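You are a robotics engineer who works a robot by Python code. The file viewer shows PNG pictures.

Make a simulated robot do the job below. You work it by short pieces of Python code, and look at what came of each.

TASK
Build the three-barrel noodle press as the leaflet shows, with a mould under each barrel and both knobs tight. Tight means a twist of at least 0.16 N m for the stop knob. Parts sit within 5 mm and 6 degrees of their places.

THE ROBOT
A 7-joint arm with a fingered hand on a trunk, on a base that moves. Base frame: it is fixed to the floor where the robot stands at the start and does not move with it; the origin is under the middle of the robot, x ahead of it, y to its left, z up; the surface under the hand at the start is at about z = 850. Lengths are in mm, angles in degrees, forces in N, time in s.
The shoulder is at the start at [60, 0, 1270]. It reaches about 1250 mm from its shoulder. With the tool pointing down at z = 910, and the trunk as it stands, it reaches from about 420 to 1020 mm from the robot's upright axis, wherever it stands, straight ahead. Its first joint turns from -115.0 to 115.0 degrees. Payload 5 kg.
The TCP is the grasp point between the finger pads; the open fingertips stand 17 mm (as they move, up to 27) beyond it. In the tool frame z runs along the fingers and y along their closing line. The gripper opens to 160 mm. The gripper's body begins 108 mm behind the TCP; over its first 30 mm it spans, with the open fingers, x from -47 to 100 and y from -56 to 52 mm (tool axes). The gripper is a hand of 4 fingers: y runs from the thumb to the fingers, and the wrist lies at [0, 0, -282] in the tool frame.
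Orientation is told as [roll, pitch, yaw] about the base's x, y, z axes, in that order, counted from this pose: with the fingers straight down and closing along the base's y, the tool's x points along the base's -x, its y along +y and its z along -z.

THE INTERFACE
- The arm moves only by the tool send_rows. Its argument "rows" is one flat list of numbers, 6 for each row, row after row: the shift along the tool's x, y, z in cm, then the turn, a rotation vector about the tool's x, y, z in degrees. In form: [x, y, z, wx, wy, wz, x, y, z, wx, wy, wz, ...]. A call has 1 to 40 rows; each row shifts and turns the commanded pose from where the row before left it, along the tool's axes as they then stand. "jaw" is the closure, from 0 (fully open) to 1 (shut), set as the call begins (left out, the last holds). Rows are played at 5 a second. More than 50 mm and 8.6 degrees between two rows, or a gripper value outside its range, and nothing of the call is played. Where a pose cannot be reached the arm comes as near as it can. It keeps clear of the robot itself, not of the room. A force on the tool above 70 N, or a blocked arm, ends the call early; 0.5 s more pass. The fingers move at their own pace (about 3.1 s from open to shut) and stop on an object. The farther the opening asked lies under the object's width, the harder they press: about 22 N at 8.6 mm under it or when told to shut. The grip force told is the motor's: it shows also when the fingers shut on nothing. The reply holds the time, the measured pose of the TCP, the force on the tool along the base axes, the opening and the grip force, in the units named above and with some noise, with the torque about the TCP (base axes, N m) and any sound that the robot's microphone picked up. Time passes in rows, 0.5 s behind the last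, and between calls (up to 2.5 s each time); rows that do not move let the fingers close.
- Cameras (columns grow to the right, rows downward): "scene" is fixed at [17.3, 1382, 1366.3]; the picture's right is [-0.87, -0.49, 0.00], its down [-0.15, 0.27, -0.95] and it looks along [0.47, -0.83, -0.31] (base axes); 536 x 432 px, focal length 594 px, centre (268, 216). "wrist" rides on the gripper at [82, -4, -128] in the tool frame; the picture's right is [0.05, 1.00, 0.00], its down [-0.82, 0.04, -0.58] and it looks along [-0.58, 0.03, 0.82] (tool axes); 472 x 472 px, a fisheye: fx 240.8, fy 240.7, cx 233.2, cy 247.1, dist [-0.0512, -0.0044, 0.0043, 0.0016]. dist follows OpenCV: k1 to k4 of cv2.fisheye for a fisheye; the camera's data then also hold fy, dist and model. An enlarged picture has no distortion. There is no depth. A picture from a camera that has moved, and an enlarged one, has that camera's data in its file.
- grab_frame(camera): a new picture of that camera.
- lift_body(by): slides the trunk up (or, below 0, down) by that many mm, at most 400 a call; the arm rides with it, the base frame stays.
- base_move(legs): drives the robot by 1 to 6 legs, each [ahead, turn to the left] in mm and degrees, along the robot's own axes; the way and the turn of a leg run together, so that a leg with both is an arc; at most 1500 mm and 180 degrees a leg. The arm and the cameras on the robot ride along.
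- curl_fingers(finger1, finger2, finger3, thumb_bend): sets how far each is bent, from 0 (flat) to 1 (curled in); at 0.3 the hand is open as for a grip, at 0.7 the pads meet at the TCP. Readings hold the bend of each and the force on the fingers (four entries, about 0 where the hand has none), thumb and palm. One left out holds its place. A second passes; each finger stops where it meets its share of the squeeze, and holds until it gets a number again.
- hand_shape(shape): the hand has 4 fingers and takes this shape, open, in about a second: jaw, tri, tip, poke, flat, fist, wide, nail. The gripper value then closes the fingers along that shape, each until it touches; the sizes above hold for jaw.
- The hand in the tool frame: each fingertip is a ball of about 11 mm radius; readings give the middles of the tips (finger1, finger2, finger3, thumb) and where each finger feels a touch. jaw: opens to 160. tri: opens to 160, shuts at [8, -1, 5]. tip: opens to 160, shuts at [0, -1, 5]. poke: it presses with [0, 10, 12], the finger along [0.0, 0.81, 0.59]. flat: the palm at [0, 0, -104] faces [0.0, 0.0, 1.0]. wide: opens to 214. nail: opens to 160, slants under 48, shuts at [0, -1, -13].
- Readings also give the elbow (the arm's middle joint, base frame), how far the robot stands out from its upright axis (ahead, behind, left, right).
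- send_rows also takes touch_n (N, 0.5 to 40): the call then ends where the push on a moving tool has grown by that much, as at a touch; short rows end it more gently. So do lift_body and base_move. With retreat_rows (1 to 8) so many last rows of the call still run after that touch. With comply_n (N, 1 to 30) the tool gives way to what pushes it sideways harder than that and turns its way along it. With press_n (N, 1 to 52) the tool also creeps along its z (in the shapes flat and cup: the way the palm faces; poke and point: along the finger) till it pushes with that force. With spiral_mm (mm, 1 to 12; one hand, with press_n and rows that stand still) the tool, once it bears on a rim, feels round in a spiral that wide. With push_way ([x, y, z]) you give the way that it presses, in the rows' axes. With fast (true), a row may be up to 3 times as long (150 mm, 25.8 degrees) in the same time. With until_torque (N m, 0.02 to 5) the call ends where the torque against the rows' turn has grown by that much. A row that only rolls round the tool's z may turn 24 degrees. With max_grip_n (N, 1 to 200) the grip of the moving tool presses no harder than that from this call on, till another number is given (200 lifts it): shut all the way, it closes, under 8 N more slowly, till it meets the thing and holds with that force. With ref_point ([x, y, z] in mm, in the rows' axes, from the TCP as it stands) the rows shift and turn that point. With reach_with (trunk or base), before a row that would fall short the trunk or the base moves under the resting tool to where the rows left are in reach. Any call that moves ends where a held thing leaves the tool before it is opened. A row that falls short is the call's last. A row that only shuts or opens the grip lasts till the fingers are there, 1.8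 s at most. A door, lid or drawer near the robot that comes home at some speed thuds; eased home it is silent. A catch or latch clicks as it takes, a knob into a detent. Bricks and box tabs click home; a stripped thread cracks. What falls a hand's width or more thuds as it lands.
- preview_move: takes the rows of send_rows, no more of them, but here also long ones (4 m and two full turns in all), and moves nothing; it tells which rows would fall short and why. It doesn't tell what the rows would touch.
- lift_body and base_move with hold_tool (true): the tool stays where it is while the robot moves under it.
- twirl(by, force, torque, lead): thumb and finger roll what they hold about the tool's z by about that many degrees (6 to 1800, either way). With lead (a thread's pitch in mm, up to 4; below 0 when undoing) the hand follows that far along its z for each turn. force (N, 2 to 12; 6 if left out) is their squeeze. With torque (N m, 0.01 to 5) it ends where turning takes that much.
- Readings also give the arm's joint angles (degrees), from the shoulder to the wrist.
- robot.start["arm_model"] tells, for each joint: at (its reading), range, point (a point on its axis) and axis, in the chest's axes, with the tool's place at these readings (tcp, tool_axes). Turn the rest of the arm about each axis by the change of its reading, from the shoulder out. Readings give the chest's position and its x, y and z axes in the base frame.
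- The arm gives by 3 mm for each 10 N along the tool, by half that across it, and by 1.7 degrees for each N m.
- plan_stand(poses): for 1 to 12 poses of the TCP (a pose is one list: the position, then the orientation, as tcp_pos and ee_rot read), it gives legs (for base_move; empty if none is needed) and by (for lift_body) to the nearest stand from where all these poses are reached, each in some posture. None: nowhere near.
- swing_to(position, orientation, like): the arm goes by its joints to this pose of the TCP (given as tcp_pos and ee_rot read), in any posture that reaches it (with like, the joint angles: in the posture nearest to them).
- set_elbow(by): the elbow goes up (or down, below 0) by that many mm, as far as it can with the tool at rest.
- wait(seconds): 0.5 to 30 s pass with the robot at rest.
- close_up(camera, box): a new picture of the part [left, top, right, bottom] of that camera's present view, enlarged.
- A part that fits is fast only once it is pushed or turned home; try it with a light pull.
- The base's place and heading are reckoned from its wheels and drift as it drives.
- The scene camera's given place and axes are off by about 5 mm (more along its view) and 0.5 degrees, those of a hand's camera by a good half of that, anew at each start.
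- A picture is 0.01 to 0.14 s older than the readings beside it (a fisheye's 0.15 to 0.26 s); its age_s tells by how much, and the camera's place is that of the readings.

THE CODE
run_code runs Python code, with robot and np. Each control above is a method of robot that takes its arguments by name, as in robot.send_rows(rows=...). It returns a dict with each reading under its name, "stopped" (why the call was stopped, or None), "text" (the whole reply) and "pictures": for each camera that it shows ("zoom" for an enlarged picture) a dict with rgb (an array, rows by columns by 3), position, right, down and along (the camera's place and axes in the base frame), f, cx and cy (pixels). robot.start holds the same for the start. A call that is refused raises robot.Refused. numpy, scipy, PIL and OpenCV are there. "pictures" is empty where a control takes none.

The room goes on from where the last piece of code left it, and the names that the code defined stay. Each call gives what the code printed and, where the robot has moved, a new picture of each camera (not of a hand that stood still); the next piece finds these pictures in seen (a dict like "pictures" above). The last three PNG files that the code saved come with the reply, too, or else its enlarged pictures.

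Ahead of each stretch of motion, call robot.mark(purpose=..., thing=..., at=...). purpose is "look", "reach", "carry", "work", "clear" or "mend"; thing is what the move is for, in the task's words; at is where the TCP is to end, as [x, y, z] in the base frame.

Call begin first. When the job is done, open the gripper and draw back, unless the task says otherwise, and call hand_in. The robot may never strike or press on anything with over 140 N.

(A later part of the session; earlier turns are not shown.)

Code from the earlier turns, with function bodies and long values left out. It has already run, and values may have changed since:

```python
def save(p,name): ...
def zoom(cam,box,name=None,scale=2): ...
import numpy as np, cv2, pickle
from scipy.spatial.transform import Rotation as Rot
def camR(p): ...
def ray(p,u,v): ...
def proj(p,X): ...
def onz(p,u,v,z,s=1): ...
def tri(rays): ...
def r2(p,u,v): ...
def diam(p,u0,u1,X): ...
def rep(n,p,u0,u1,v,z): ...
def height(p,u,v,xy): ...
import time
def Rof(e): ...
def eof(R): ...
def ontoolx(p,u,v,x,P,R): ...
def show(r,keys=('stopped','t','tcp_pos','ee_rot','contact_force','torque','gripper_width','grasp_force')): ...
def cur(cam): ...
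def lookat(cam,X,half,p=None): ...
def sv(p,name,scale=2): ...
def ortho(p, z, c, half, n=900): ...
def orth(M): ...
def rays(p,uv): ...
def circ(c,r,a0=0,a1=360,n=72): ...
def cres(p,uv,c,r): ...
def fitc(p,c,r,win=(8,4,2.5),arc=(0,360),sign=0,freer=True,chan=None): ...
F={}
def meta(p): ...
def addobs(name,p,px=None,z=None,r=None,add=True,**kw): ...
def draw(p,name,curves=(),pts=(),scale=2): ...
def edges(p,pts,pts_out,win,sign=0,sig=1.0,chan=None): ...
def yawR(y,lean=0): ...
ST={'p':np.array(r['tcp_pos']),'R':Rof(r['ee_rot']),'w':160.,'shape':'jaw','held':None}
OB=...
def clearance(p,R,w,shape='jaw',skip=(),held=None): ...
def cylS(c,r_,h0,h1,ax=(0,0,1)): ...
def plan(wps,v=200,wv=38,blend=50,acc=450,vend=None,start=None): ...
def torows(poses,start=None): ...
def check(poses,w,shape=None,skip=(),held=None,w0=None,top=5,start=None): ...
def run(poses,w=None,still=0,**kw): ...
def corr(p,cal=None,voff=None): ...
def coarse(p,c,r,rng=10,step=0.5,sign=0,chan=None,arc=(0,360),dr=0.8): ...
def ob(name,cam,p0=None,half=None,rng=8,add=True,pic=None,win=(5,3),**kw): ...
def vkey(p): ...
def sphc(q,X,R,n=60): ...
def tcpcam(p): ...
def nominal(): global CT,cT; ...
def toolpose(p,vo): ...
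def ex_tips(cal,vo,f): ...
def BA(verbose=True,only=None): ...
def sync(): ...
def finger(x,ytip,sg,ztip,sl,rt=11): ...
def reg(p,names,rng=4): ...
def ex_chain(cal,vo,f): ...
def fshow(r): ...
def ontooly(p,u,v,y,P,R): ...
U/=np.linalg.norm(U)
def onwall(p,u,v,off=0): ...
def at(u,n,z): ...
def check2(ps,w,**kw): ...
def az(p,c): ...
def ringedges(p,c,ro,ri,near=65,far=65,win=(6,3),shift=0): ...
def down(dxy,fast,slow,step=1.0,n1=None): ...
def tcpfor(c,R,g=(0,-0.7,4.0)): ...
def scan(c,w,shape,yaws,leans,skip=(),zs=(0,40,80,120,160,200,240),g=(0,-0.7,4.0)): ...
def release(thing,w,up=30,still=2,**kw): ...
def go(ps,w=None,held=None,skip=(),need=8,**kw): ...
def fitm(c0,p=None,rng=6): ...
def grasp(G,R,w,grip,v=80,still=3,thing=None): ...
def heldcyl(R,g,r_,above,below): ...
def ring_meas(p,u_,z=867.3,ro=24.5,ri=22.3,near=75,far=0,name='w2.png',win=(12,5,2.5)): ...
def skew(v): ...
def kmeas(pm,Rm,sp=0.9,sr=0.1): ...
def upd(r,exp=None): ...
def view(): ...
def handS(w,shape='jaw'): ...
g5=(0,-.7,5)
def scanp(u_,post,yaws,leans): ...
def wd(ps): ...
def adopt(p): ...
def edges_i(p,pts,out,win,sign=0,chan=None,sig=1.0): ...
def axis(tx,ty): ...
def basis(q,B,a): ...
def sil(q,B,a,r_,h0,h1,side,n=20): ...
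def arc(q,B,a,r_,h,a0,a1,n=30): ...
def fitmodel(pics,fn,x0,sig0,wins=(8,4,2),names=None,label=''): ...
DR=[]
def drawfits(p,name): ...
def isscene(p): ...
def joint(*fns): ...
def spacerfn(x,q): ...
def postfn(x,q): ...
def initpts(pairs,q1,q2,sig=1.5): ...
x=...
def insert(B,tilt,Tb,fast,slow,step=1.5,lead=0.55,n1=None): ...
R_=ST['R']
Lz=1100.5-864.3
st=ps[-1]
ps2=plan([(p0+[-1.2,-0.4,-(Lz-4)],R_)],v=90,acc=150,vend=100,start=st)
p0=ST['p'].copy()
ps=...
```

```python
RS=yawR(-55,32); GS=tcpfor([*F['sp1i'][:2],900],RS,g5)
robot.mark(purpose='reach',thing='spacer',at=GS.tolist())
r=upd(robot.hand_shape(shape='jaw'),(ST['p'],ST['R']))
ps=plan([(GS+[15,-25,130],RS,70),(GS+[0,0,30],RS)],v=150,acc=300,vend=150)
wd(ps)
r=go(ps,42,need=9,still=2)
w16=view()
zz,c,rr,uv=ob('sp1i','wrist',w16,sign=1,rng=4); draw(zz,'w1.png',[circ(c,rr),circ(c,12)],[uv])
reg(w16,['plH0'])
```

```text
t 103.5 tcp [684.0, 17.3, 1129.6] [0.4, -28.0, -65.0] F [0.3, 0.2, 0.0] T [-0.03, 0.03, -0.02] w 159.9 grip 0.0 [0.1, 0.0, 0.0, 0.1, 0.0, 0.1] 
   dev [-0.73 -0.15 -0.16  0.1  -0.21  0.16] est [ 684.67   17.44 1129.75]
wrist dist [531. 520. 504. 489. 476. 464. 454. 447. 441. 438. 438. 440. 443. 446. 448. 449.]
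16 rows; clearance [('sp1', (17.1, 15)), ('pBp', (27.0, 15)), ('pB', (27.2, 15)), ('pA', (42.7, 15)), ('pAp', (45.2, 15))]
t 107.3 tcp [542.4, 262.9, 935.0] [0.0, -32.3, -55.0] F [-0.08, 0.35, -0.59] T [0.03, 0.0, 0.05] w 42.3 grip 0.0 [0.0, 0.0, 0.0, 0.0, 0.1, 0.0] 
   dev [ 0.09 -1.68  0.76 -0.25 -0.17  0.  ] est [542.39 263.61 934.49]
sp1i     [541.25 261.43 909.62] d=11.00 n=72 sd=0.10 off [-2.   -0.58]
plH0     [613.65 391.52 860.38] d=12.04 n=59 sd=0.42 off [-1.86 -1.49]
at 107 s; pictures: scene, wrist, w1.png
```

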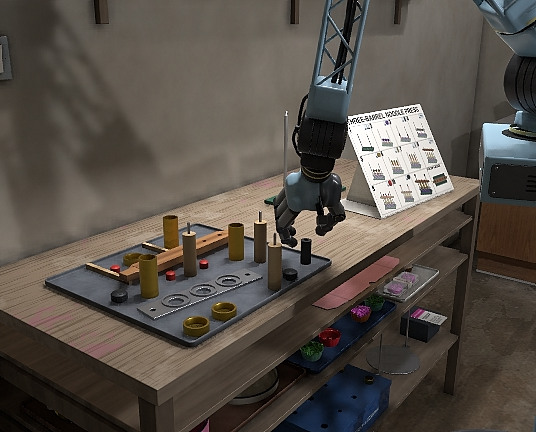

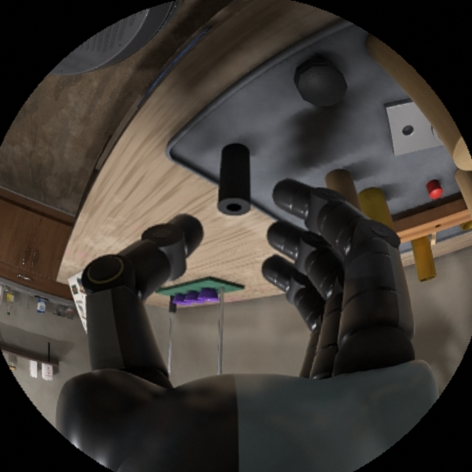

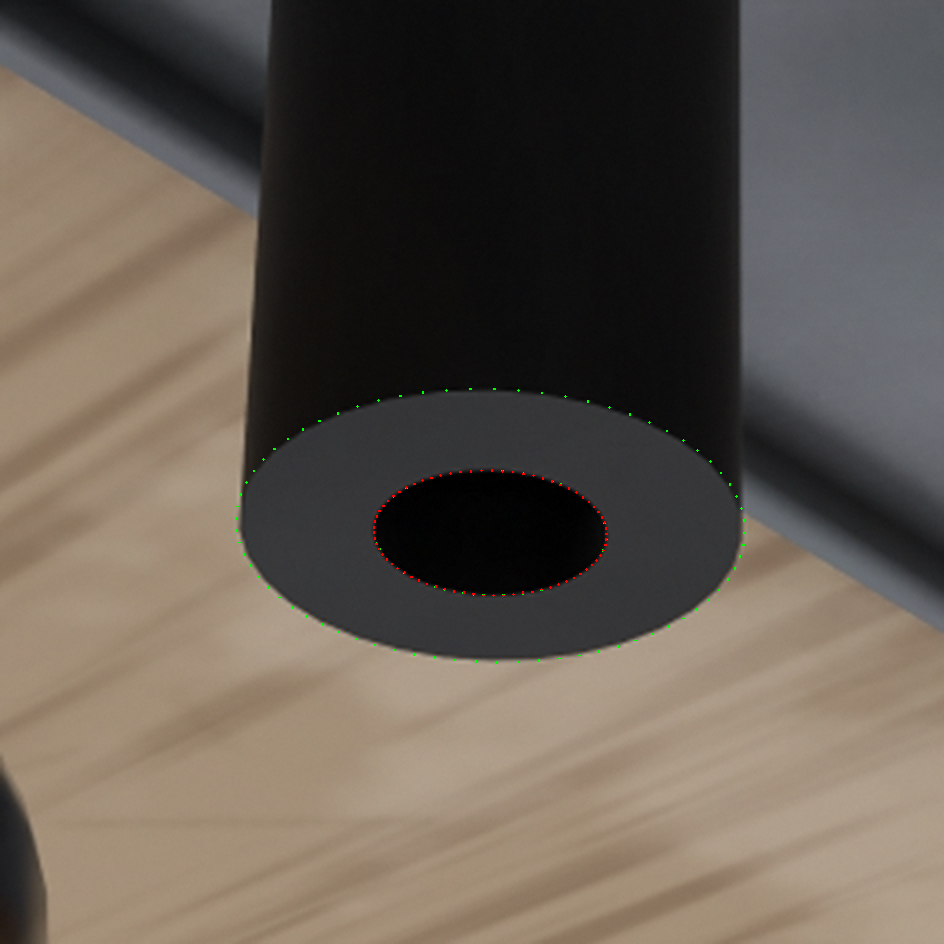

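```python
t0=time.time(); BA(only=['sp1i']); print(time.time()-t0); adopt(w16); print(ST['p'])
c,rr,_,_=fitc(zz,F['sp1i'][:3],5.4,win=(6,3),sign=1); print(c)
GS=tcpfor([*c[:2],900],ST['R'],g5)
r=grasp(GS,ST['R'],15,7,v=70); print(r['fingertips'])
sv(lookat('scene',GS,50),'s1.png'); z=zoom('wrist',[170,150,300,280],'w1.png')
```

```text
wrist [-1.83 -2.2  -3.75 -0.06 -0.07  0.14] +- [0.49 0.39 0.51 0.05 0.06 0.06]
scene [ 1.23 -2.96  2.68 -0.09  0.2  -0.32] +- [1.86 1.07 1.96 0.04 0.08 0.05]
odo [ 2.08 -2.81 -0.07]
sp1i [543.15 261.6  909.32   5.47]
worst [(0.67, 'plH4', '(551.6, 63.4, 1282.7)'), (0.67, 'plH0', '(688.8, 367.9, 1000.1)'), (0.54, 'pB', 'S'), (0.53, 'plH4', 'S'), (0.47, 'plH0', '(460.6, 374.0, 1000.0)')]
4.011038541793823
[543.54 264.5  935.02]
[543.12 261.6  909.32]
t 108.4 tcp [540.4, 264.1, 903.0] [0.0, -32.0, -55.0] F [-0.1, -1.0, -0.4] T [0.02, 0.02, -0.02] w 42.3 grip 0.1 [0.0, 0.0, 0.0, 0.0, 0.0, 0.0] 
   dev [-1.77 -0.08 -1.24  0.08  0.07 -0.07] est [541.76 264.17 903.95]
t 109.8 tcp [540.5, 264.0, 903.5] [0.0, -32.0, -55.0] F [-0.02, 0.21, 0.04] T [0.02, 0.0, -0.01] w 22.4 grip 7.5 [0.0, 2.9, 0.0, 0.0, 2.8, 0.0] 
   dev [-1.26 -0.17 -0.45  0.07  0.06 -0.06] est [541.72 264.16 903.94]
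    ['touch: [-, [-0.1, 13.1, 6.0], -, [-2.1, -9.6, 5.3]]']
[[30.5, 19.3, 5.6], [-0.3, 21.9, 6.0], [-30.5, 18.3, 4.8], [0.6, -20.7, 3.5]]
at 110 s; pictures: scene, wrist, s1.png, w1.png
```

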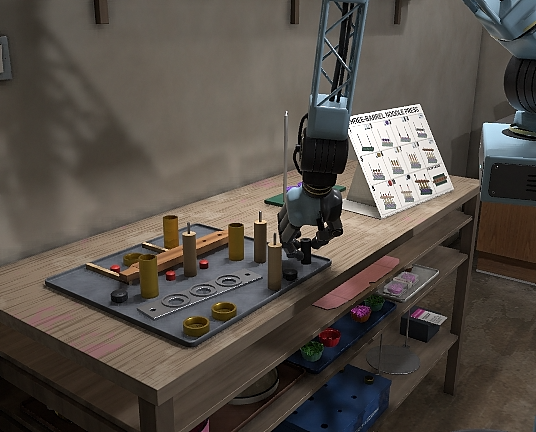

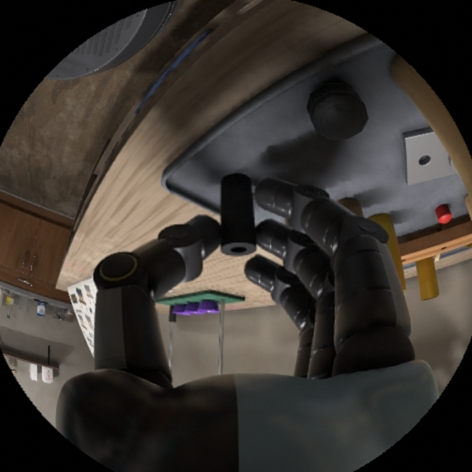

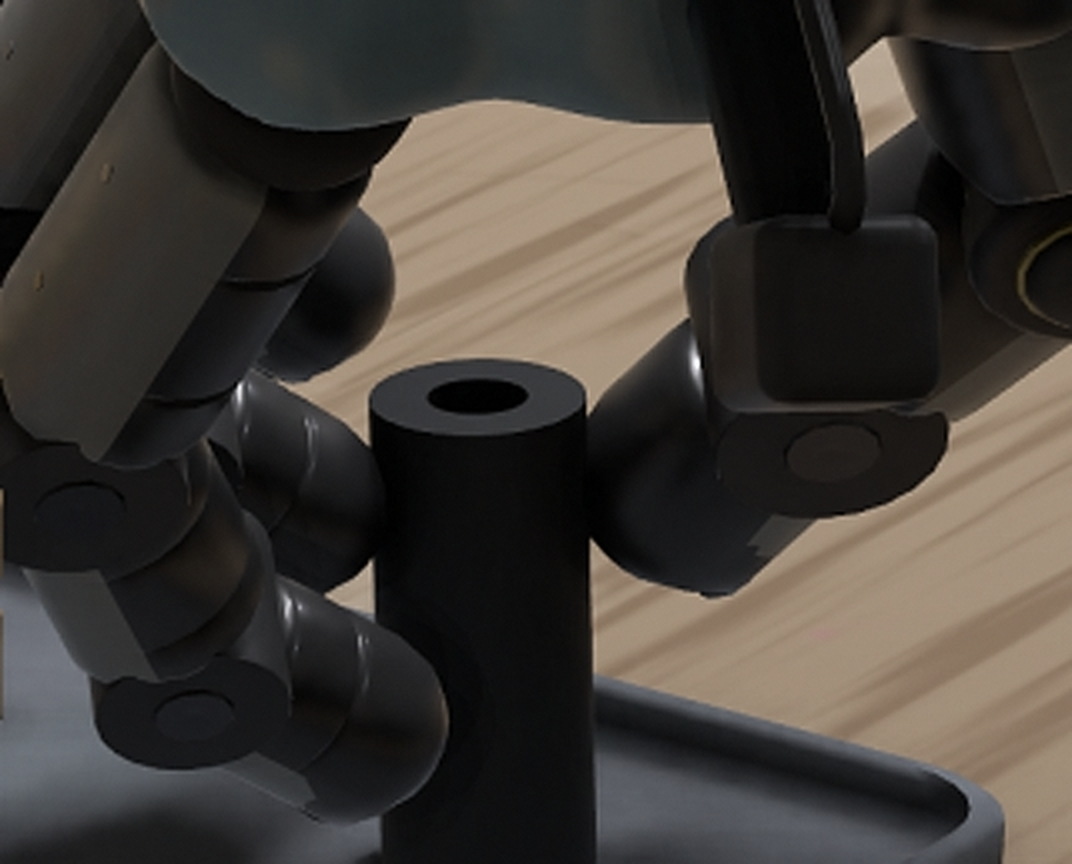

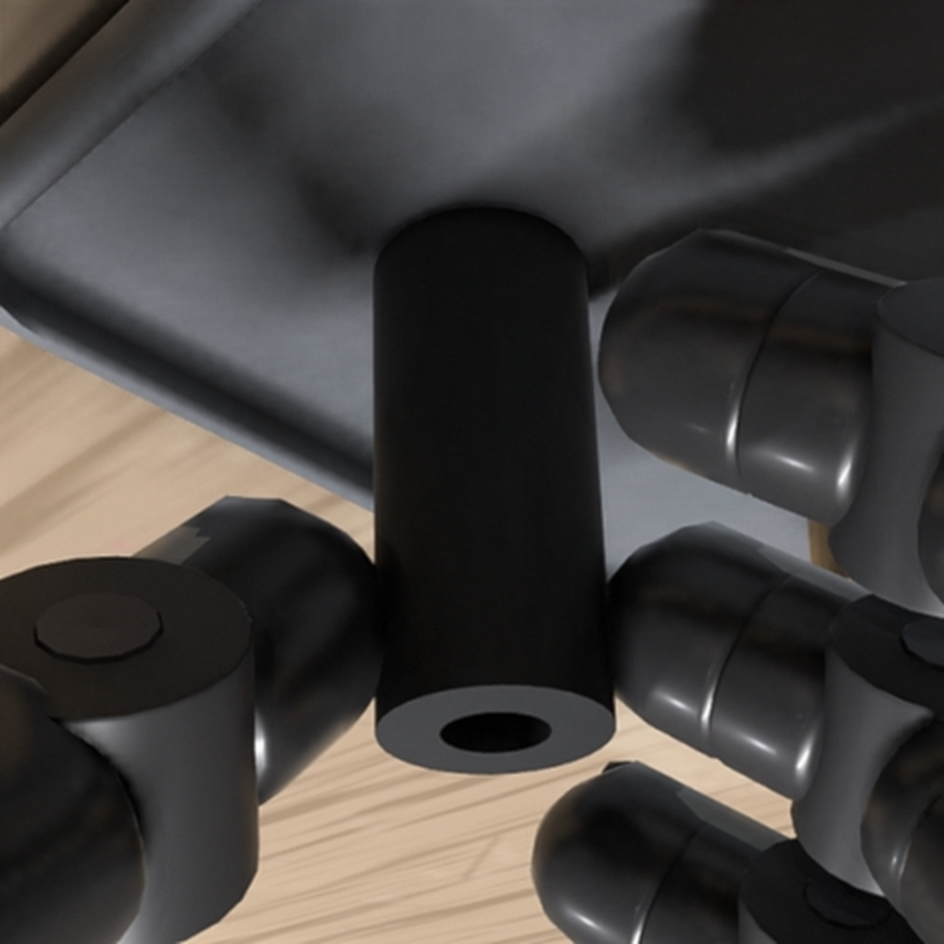

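```python
del OB['sp1']
g6=(-0.8,1.5,5)
hs=heldcyl(ST['R'],g6,12,10,45)
RT=yawR(-92,32); T=tcpfor(at(118,0,1186),RT,g6)
ps=plan([(ST['p']+[8,-5,130],ST['R'],60),(at(230,-50,1190),yawR(-82,32),70),(T+[0,22,6],RT,15),(T,RT)],v=200,acc=350,vend=150)
wd(ps)
print(sorted((round(v,1),k) for k,v in clearance(tcpfor(at(118,0,909),RT,g6),RT,18,'jaw').items())[:4])
robot.mark(purpose='carry',thing='spacer',at=tcpfor(at(118,0,909),RT,g6).tolist())
r=go(ps,held=hs,need=8,still=2,skip=('rimF','rimR'))
w17=view(); s17=cur('scene')
z17=lookat('wrist',at(118,0,1155),50,w17); sv(z17,'w1.png')
zs17=lookat('scene',at(118,0,1155),48,s17); sv(zs17,'s1.png');
```

```text
wrist dist [454. 449. 444. 442. 448. 461. 478. 498. 520. 544. 571. 599. 629. 656. 677. 694. 707. 712. 713. 713.]
[(np.float64(2.0), 'postN'), (np.float64(16.4), 'gbase'), (np.float64(19.4), 'm0'), (np.float64(26.8), 'floor')]
20 rows; clearance [('postN', (10.2, 18)), ('pB', (20.8, 0)), ('pBp', (26.7, 1)), ('k1', (29.1, 0)), ('pAp', (34.6, 0))]
wrist high: max z 1434, max n 781
t 114.4 tcp [788.1, -107.6, 1190.0] [0.0, -32.0, -92.1] F [0.53, -0.21, -0.1] T [0.01, 0.01, -0.01] w 21.4 grip 7.1 [0.0, 3.5, 0.0, 0.0, 3.3, 0.0] 
   dev [-0.93 -1.79  0.18 -0.    0.   -0.1 ] est [ 788.53 -106.68 1189.89]
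    ['touch: [-, [-0.3, 13.8, 5.8], -, [-1.9, -9.9, 5.2]]']
at 114 s; pictures: scene, wrist, w1.png, s1.png
```

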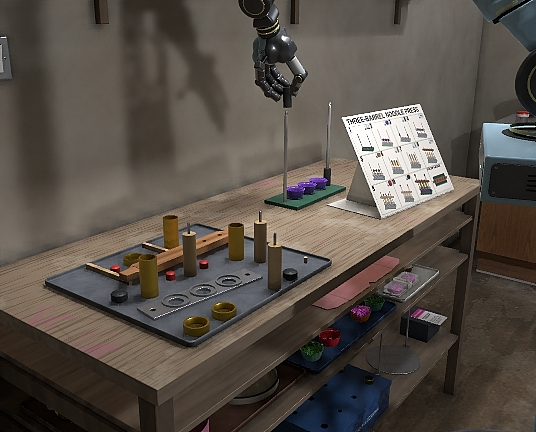

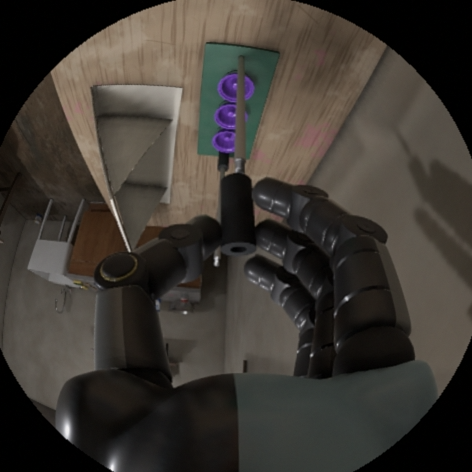

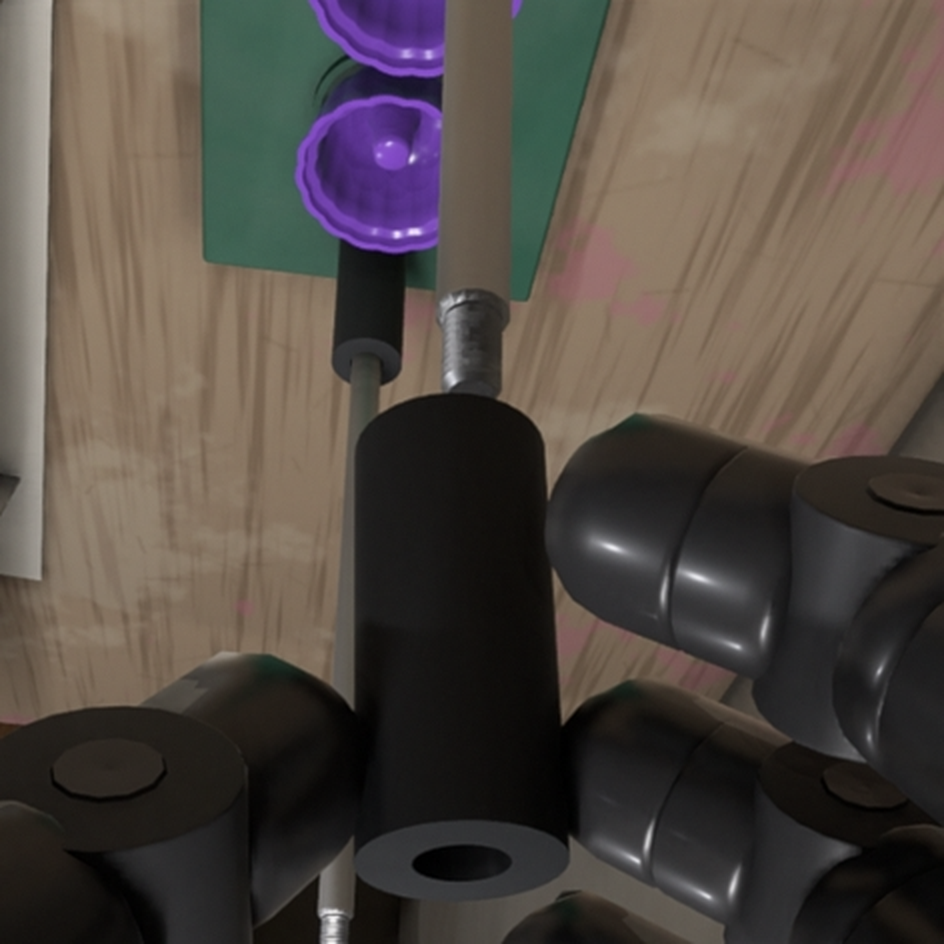

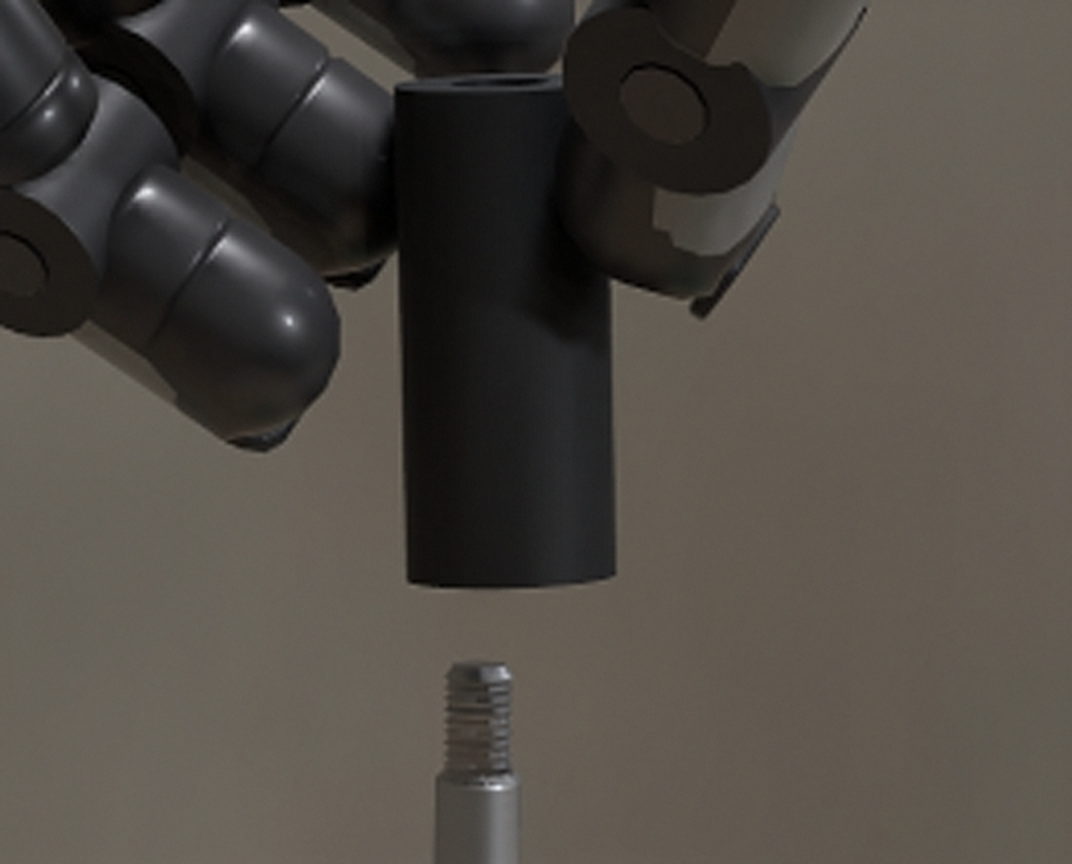

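```python
qw,qs_=corr(z17),corr(zs17)
X,d=initpts([((473,318),(477,783)),((450,447),(511.5,578)),((462,860),(500,83))],qw,qs_)
def spacerfn(x,q):
    B=x[:3]; a=axis(x[3],x[4]); r_=x[5]; o=[(sil(q,B,a,r_,2,26,sd),0,None) for sd in(-1,1)]+[(arc(q,B,a,r_,0,-70,70),1,None)]
    if not isscene(q): o+=[(arc(q,B,a,r_,x[6],-80,80),-1,None),(arc(q,B,a,5.45,x[6],0,350),1,None)]
    else: o+=[(arc(q,B,a,r_,x[6],-60,20),-1,None)]
    return o
def postfn(x,q):
    B=np.array([x[0],x[1],x[2]]); a=axis(0,0); o=[]
    for sd in(-1,1): o.append((sil(q,B,a,x[3],-30,-2,sd),0,None))
    o.append((arc(q,B,a,x[3],0,-55,55,16),0,None))
    return o
DR.clear()
x=fitmodel([z17,zs17],joint((postfn,4),(spacerfn,7)),[*X[0],4.85, *X[1],*np.degrees((X[2]-X[1])[:2]/55),11.9,54.9, *d],[2,2,2,.2, 2,2,2,2,2,.1,.3, 1.5,1.5,1.5],wins=(3,2.5,2))
drawfits(z17,'w1.png'); drawfits(zs17,'s1.png'); print(x[:3]-x[4:7])
```

```text
init [ 790.54 -113.49 1114.84  786.97 -112.54 1137.98  790.04 -114.72 1193.25    1.68    0.88    0.98] res 3.836528455304915
 [ 790.04 -111.63 1116.9     4.98  787.38 -110.79 1140.39    2.62   -0.02   11.89   55.01    0.32   -0.02   -0.82] +- [0.05 0.28 0.22 0.05 0.05 0.27 0.21 0.08 0.23 0.03 0.08 0.72 1.27 0.18] [(20, 0.1), (18, 0.21), (13, 0.18), (17, 0.2), (20, 0.02), (29, 0.07), (29, 0.14), (30, 0.17), 0, 0, (15, 0.78), (20, 0.24), (20, 0.16), (30, 0.18), (30, 0.16)]
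[  2.66  -0.84 -23.49]
at 114 s; pictures: w1.png, s1.png
```

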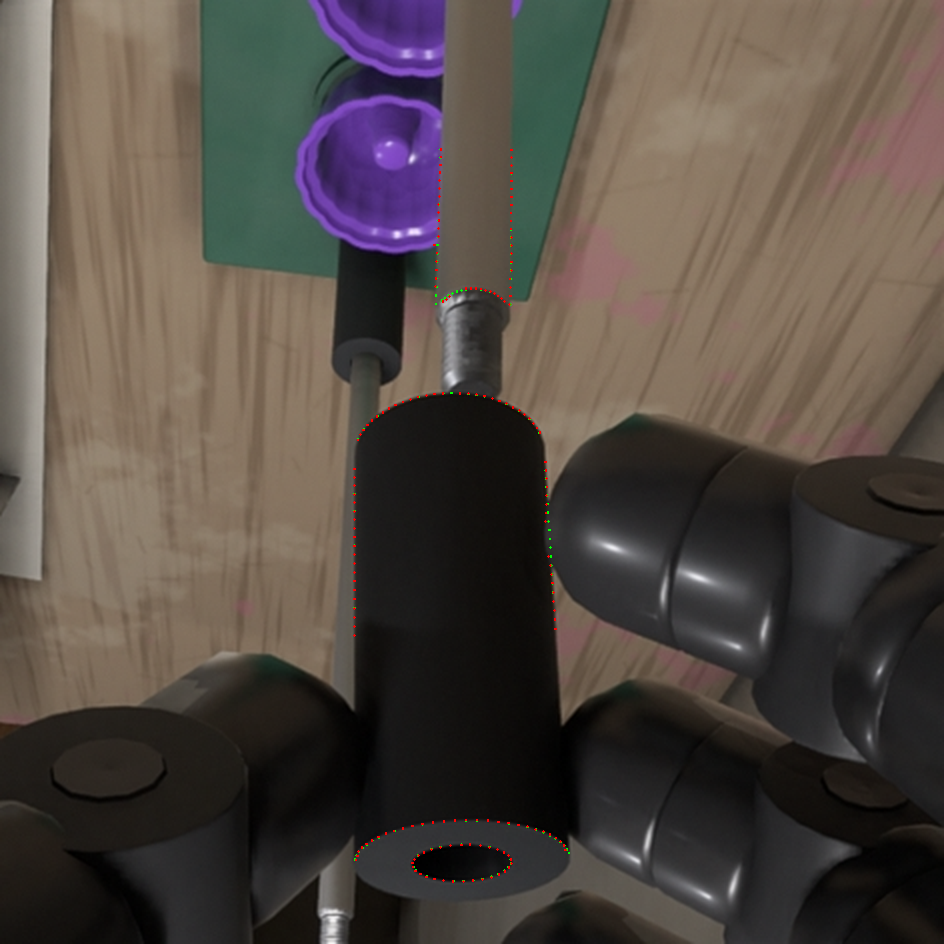

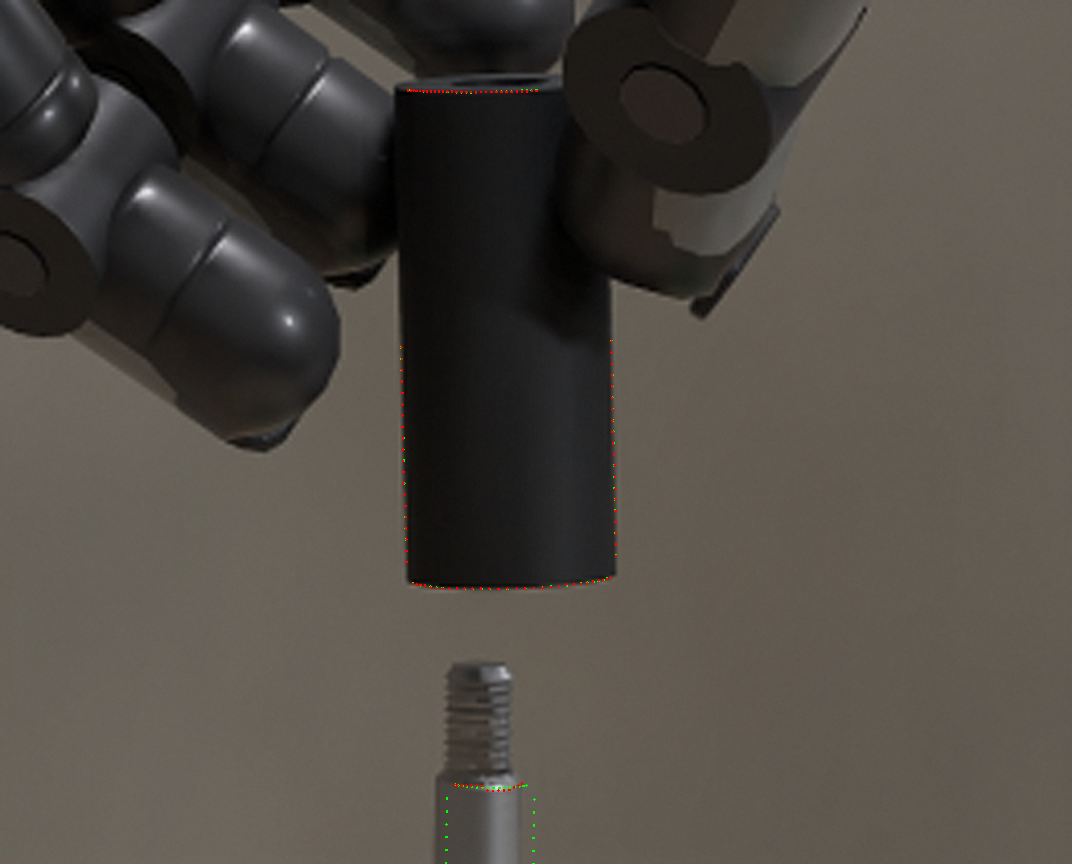

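```python
za=lookat('wrist',at(118,0,1126),17,w17); zb=lookat('scene',at(118,0,1130),20,s17)
print(za['age_s'],zb['age_s'],z17['age_s'],zs17['age_s'],za['f'],zb['f'])
sv(za,'w1.png'); sv(zb,'s1.png');
```

```text
0.227 0.085 0.227 0.085 1760.8 9495.3
at 114 s; pictures: w1.png, s1.png
```

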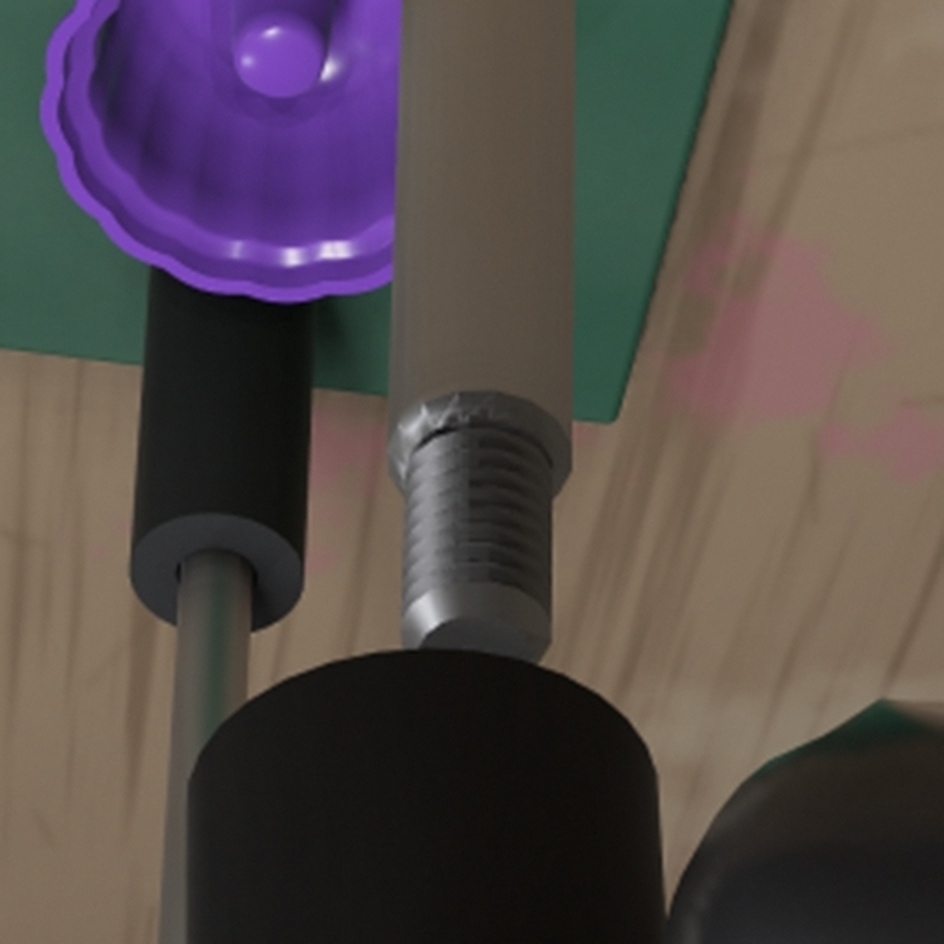

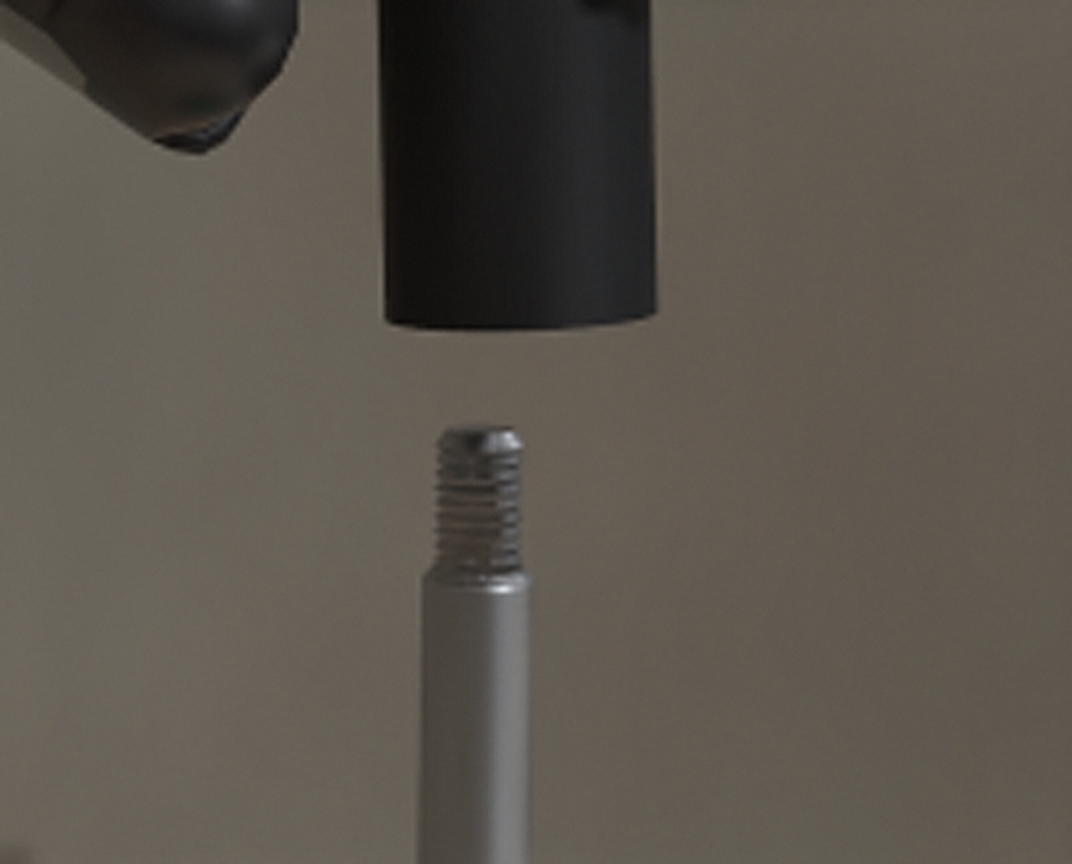

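```python
ps=insert(x[4:7],x[7:9],x[4:6]+[2.7,0.6],5,0,n1=4,lead=.8)
Bexp=x[4:7]+[2.7,.6,-5]; xpost=x[:4].copy(); dsc=x[-3:].copy()
r=run(ps,still=4)
w18=view(); s18=cur('scene')
z18=lookat('wrist',at(118,0,1152),50,w18); sv(z18,'w1.png')
zs18=lookat('scene',at(118,0,1152),48,s18); sv(zs18,'s1.png');
```

```text
t 116.0 tcp [789.6, -105.7, 1184.0] [2.8, -31.8, -93.5] F [0.15, 0.07, -0.2] T [-0.01, 0.03, -0.02] w 21.4 grip 7.7 [0.0, 3.4, 0.0, 0.0, 3.1, 0.0] 
   dev [ 0.95  0.62 -0.89  0.13  0.23  0.02] est [ 788.91 -106.16 1184.63]
    ['touch: [-, [0.1, 14.2, 6.1], -, [-2.6, -10.0, 4.9]]']
at 116 s; pictures: scene, wrist, w1.png, s1.png
```

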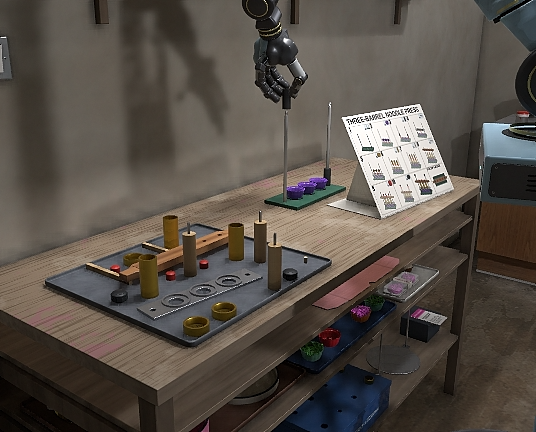

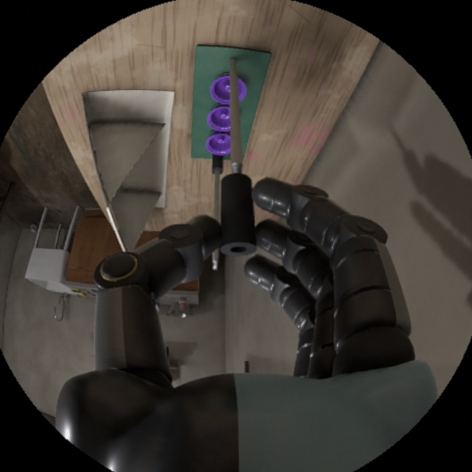

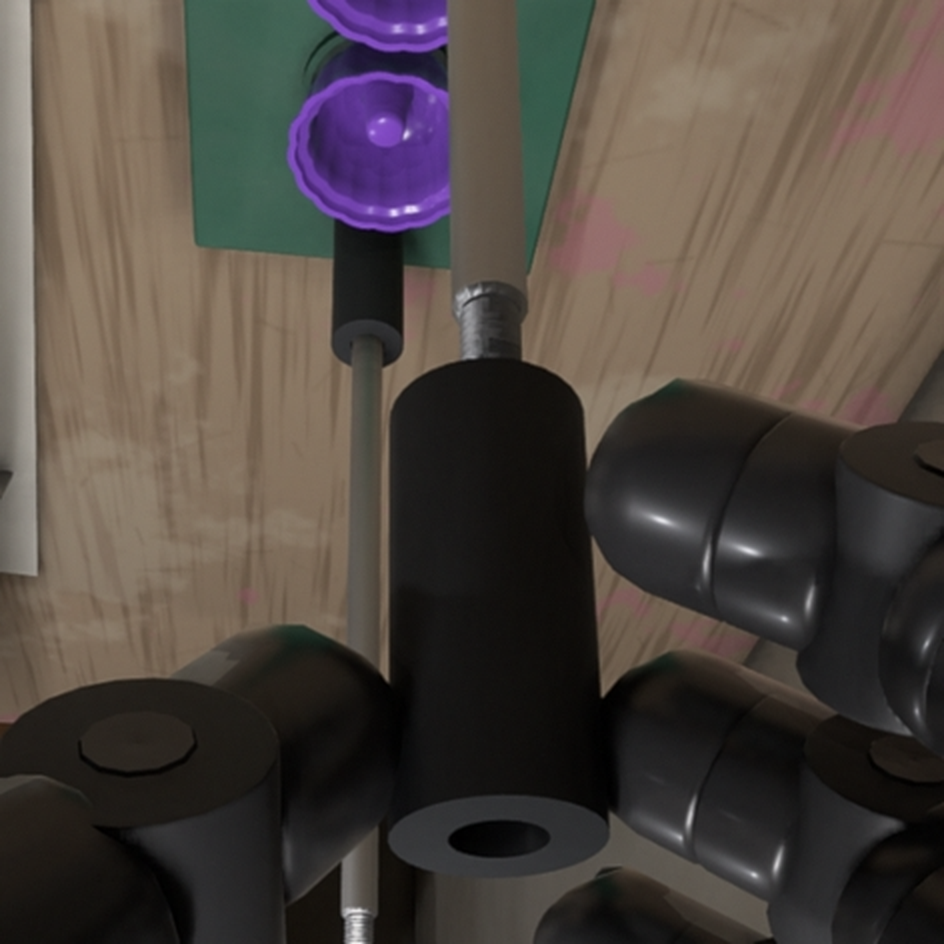

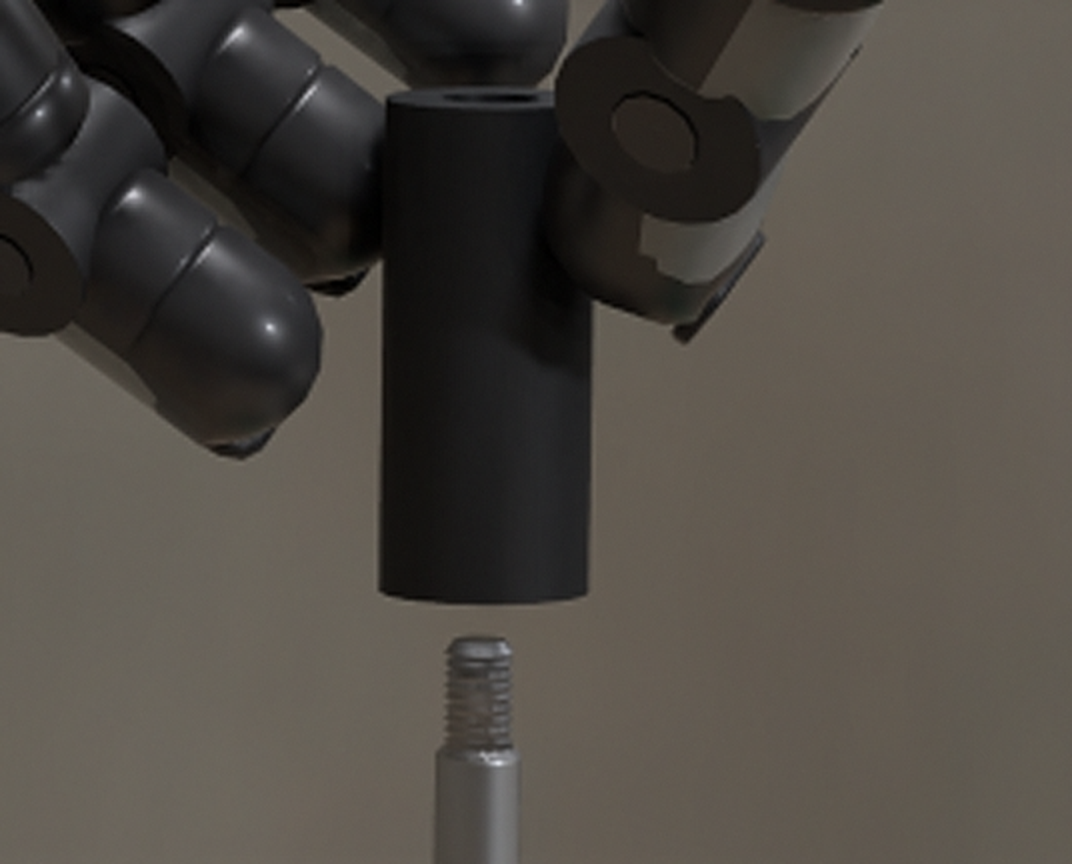

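```python
qw,qs_=corr(z18),corr(zs18)
X,d=initpts([((491,309),(477.5,759)),((487,411),(484,594)),((499,837),(491,98))],qw,qs_)
DR.clear()
x=fitmodel([z18,zs18],joint((postfn,4),(spacerfn,7)),[*X[0],4.9, *X[1],*np.degrees((X[2]-X[1])[:2]/55),11.9,54.9, *d],[2,2,2,.1, 2,2,2,2,2,.1,.3, 1.5,1.5,1.5],wins=(4,3,2.5))
drawfits(z18,'w1.png'); drawfits(zs18,'s1.png'); print(x[:3]-x[4:7])
```

```text
init [ 791.62 -111.42 1115.57  790.15 -108.57 1134.48  790.4  -109.4  1189.98    0.09    0.03    0.27] res 2.0981124217884144
 [ 791.28 -110.94 1116.21    4.89  790.32 -109.92 1135.06    0.07    0.03   11.9    55.05    0.25    0.3     0.1 ] +- [0.05 0.28 0.22 0.04 0.05 0.25 0.2  0.08 0.22 0.03 0.09 0.72 1.26 0.17] [(18, 0.19), (20, 0.14), (13, 0.14), (18, 0.17), (20, 0.04), (30, 0.07), (29, 0.08), (30, 0.11), (7, 0.27), (7, 1.68), (12, 1.07), (20, 0.3), (20, 0.24), (30, 0.15), (30, 0.17)]
[  0.96  -1.03 -18.84]
at 116 s; pictures: w1.png, s1.png
```

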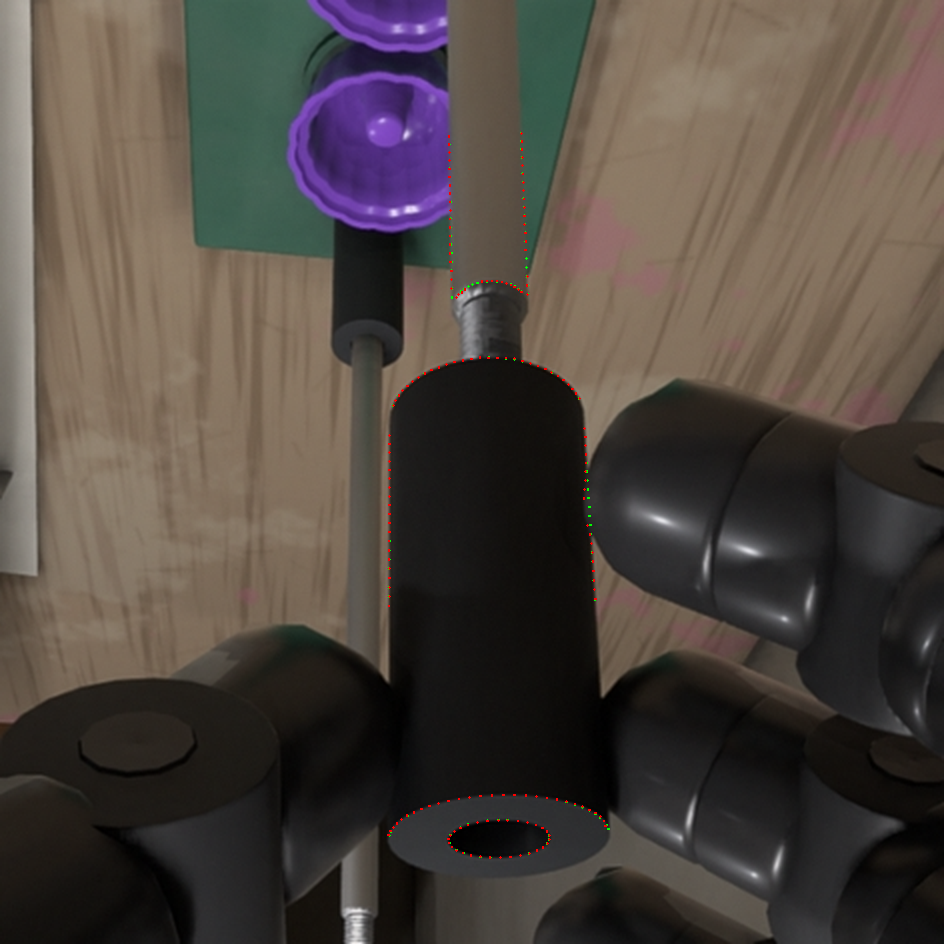

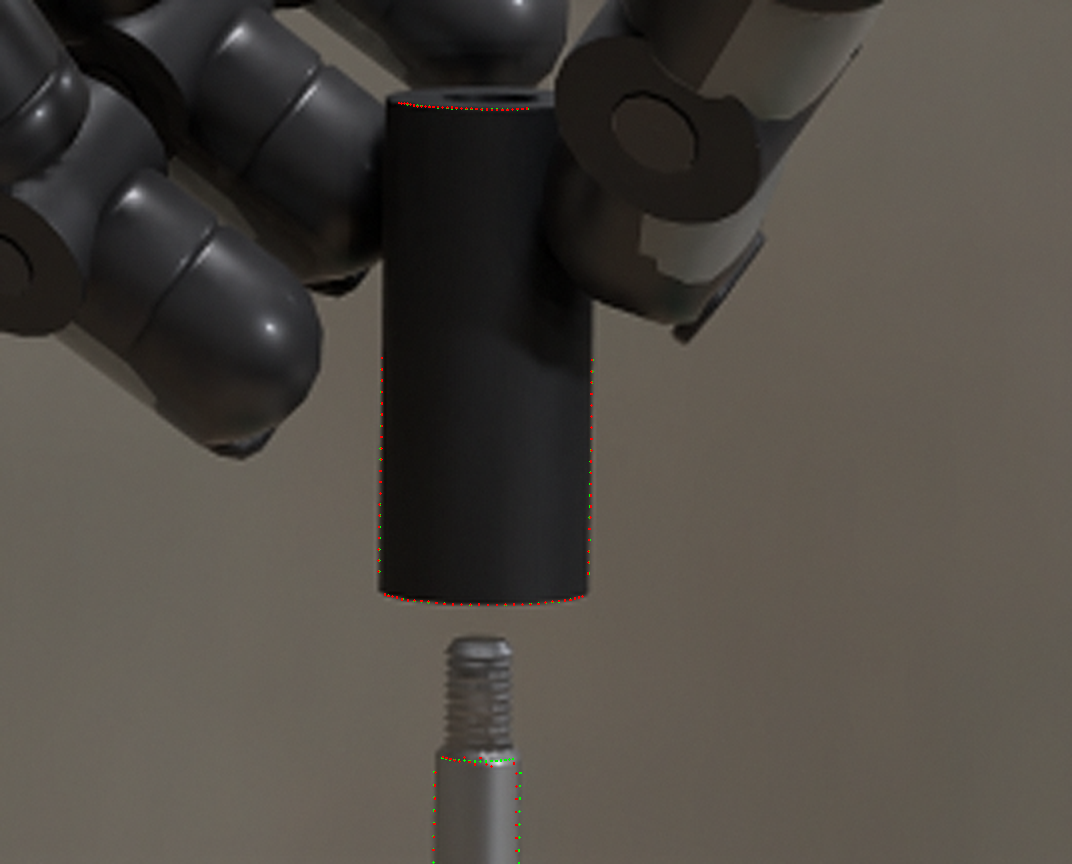

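```python
ps=insert(x[4:7],(0,0),x[4:6]+[0.96,-0.8],3,33,step=3,n1=2,lead=.9)
r=run(ps,touch_n=2.5)
assert not r['stopped']
Lz=1135.06-36-864.0
ps=plan([(ST['p']+[0,0,-(Lz-3)],ST['R'])],v=90,acc=150,vend=100)
check(ps,20,skip=('postN','floor'))
r=run(ps,comply_n=1.5)
r=run([(ST['p']+[0,0,-k],ST['R']) for k in (1,2,3,4,5,6)],touch_n=2)
sv(lookat('scene',at(118,0,900),55),'s1.png');
```

```text
t 119.0 tcp [790.5, -107.6, 1148.1] [2.8, -31.8, -93.5] F [-0.3, 0.3, -0.3] T [0.0, -0.02, 0.0] w 21.4 grip 6.9 [0.0, 3.4, 0.0, 0.1, 3.3, 0.1] 
   dev [ 0.5  -0.83 -0.59  0.07  0.15  0.01] est [ 790.1  -106.94 1148.56]
    ['touch: [-, [-0.2, 13.7, 6.1], -, [-1.3, -9.1, 5.6]]']
17 rows; clearance [('m0', (20.1, 16)), ('gbase', (20.8, 16)), ('m1', (64.5, 16)), ('leaf', (96.8, 5)), ('m2', (125.3, 16))]
t 122.9 tcp [789.8, -106.3, 915.7] [2.8, -31.8, -93.6] F [-1.1, 0.1, 0.6] T [0.0, -0.01, -0.01] w 19.2 grip 6.9 [0.0, 3.9, 0.0, 0.0, 4.1, 0.0] 
   dev [-0.3   0.64 -0.8   0.06  0.12 -0.09] est [ 789.92 -106.63  916.14]
    ['touch: [-, [-0.3, 13.7, 6.3], -, [-3.5, -10.0, 5.0]]']
t 124.7 tcp [789.6, -105.7, 912.6] [2.8, -31.8, -93.6] F [0.2, 0.0, 1.2] T [-0.01, -0.01, 0.03] w 20.0 grip 7.1 [0.0, 4.3, 0.0, 0.0, 4.5, 0.1] STOP: stopped in row 6: the force on the tool changed by as much as was asked; the commanded pos
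   dev [-0.32  0.93  2.46  0.04  0.1  -0.07] est [ 789.78 -106.27  912.55]
    ['touch: [-, [0.2, 13.9, 6.1], -, [-2.5, -10.2, 5.1]]']
at 125 s; pictures: scene, wrist, s1.png
```

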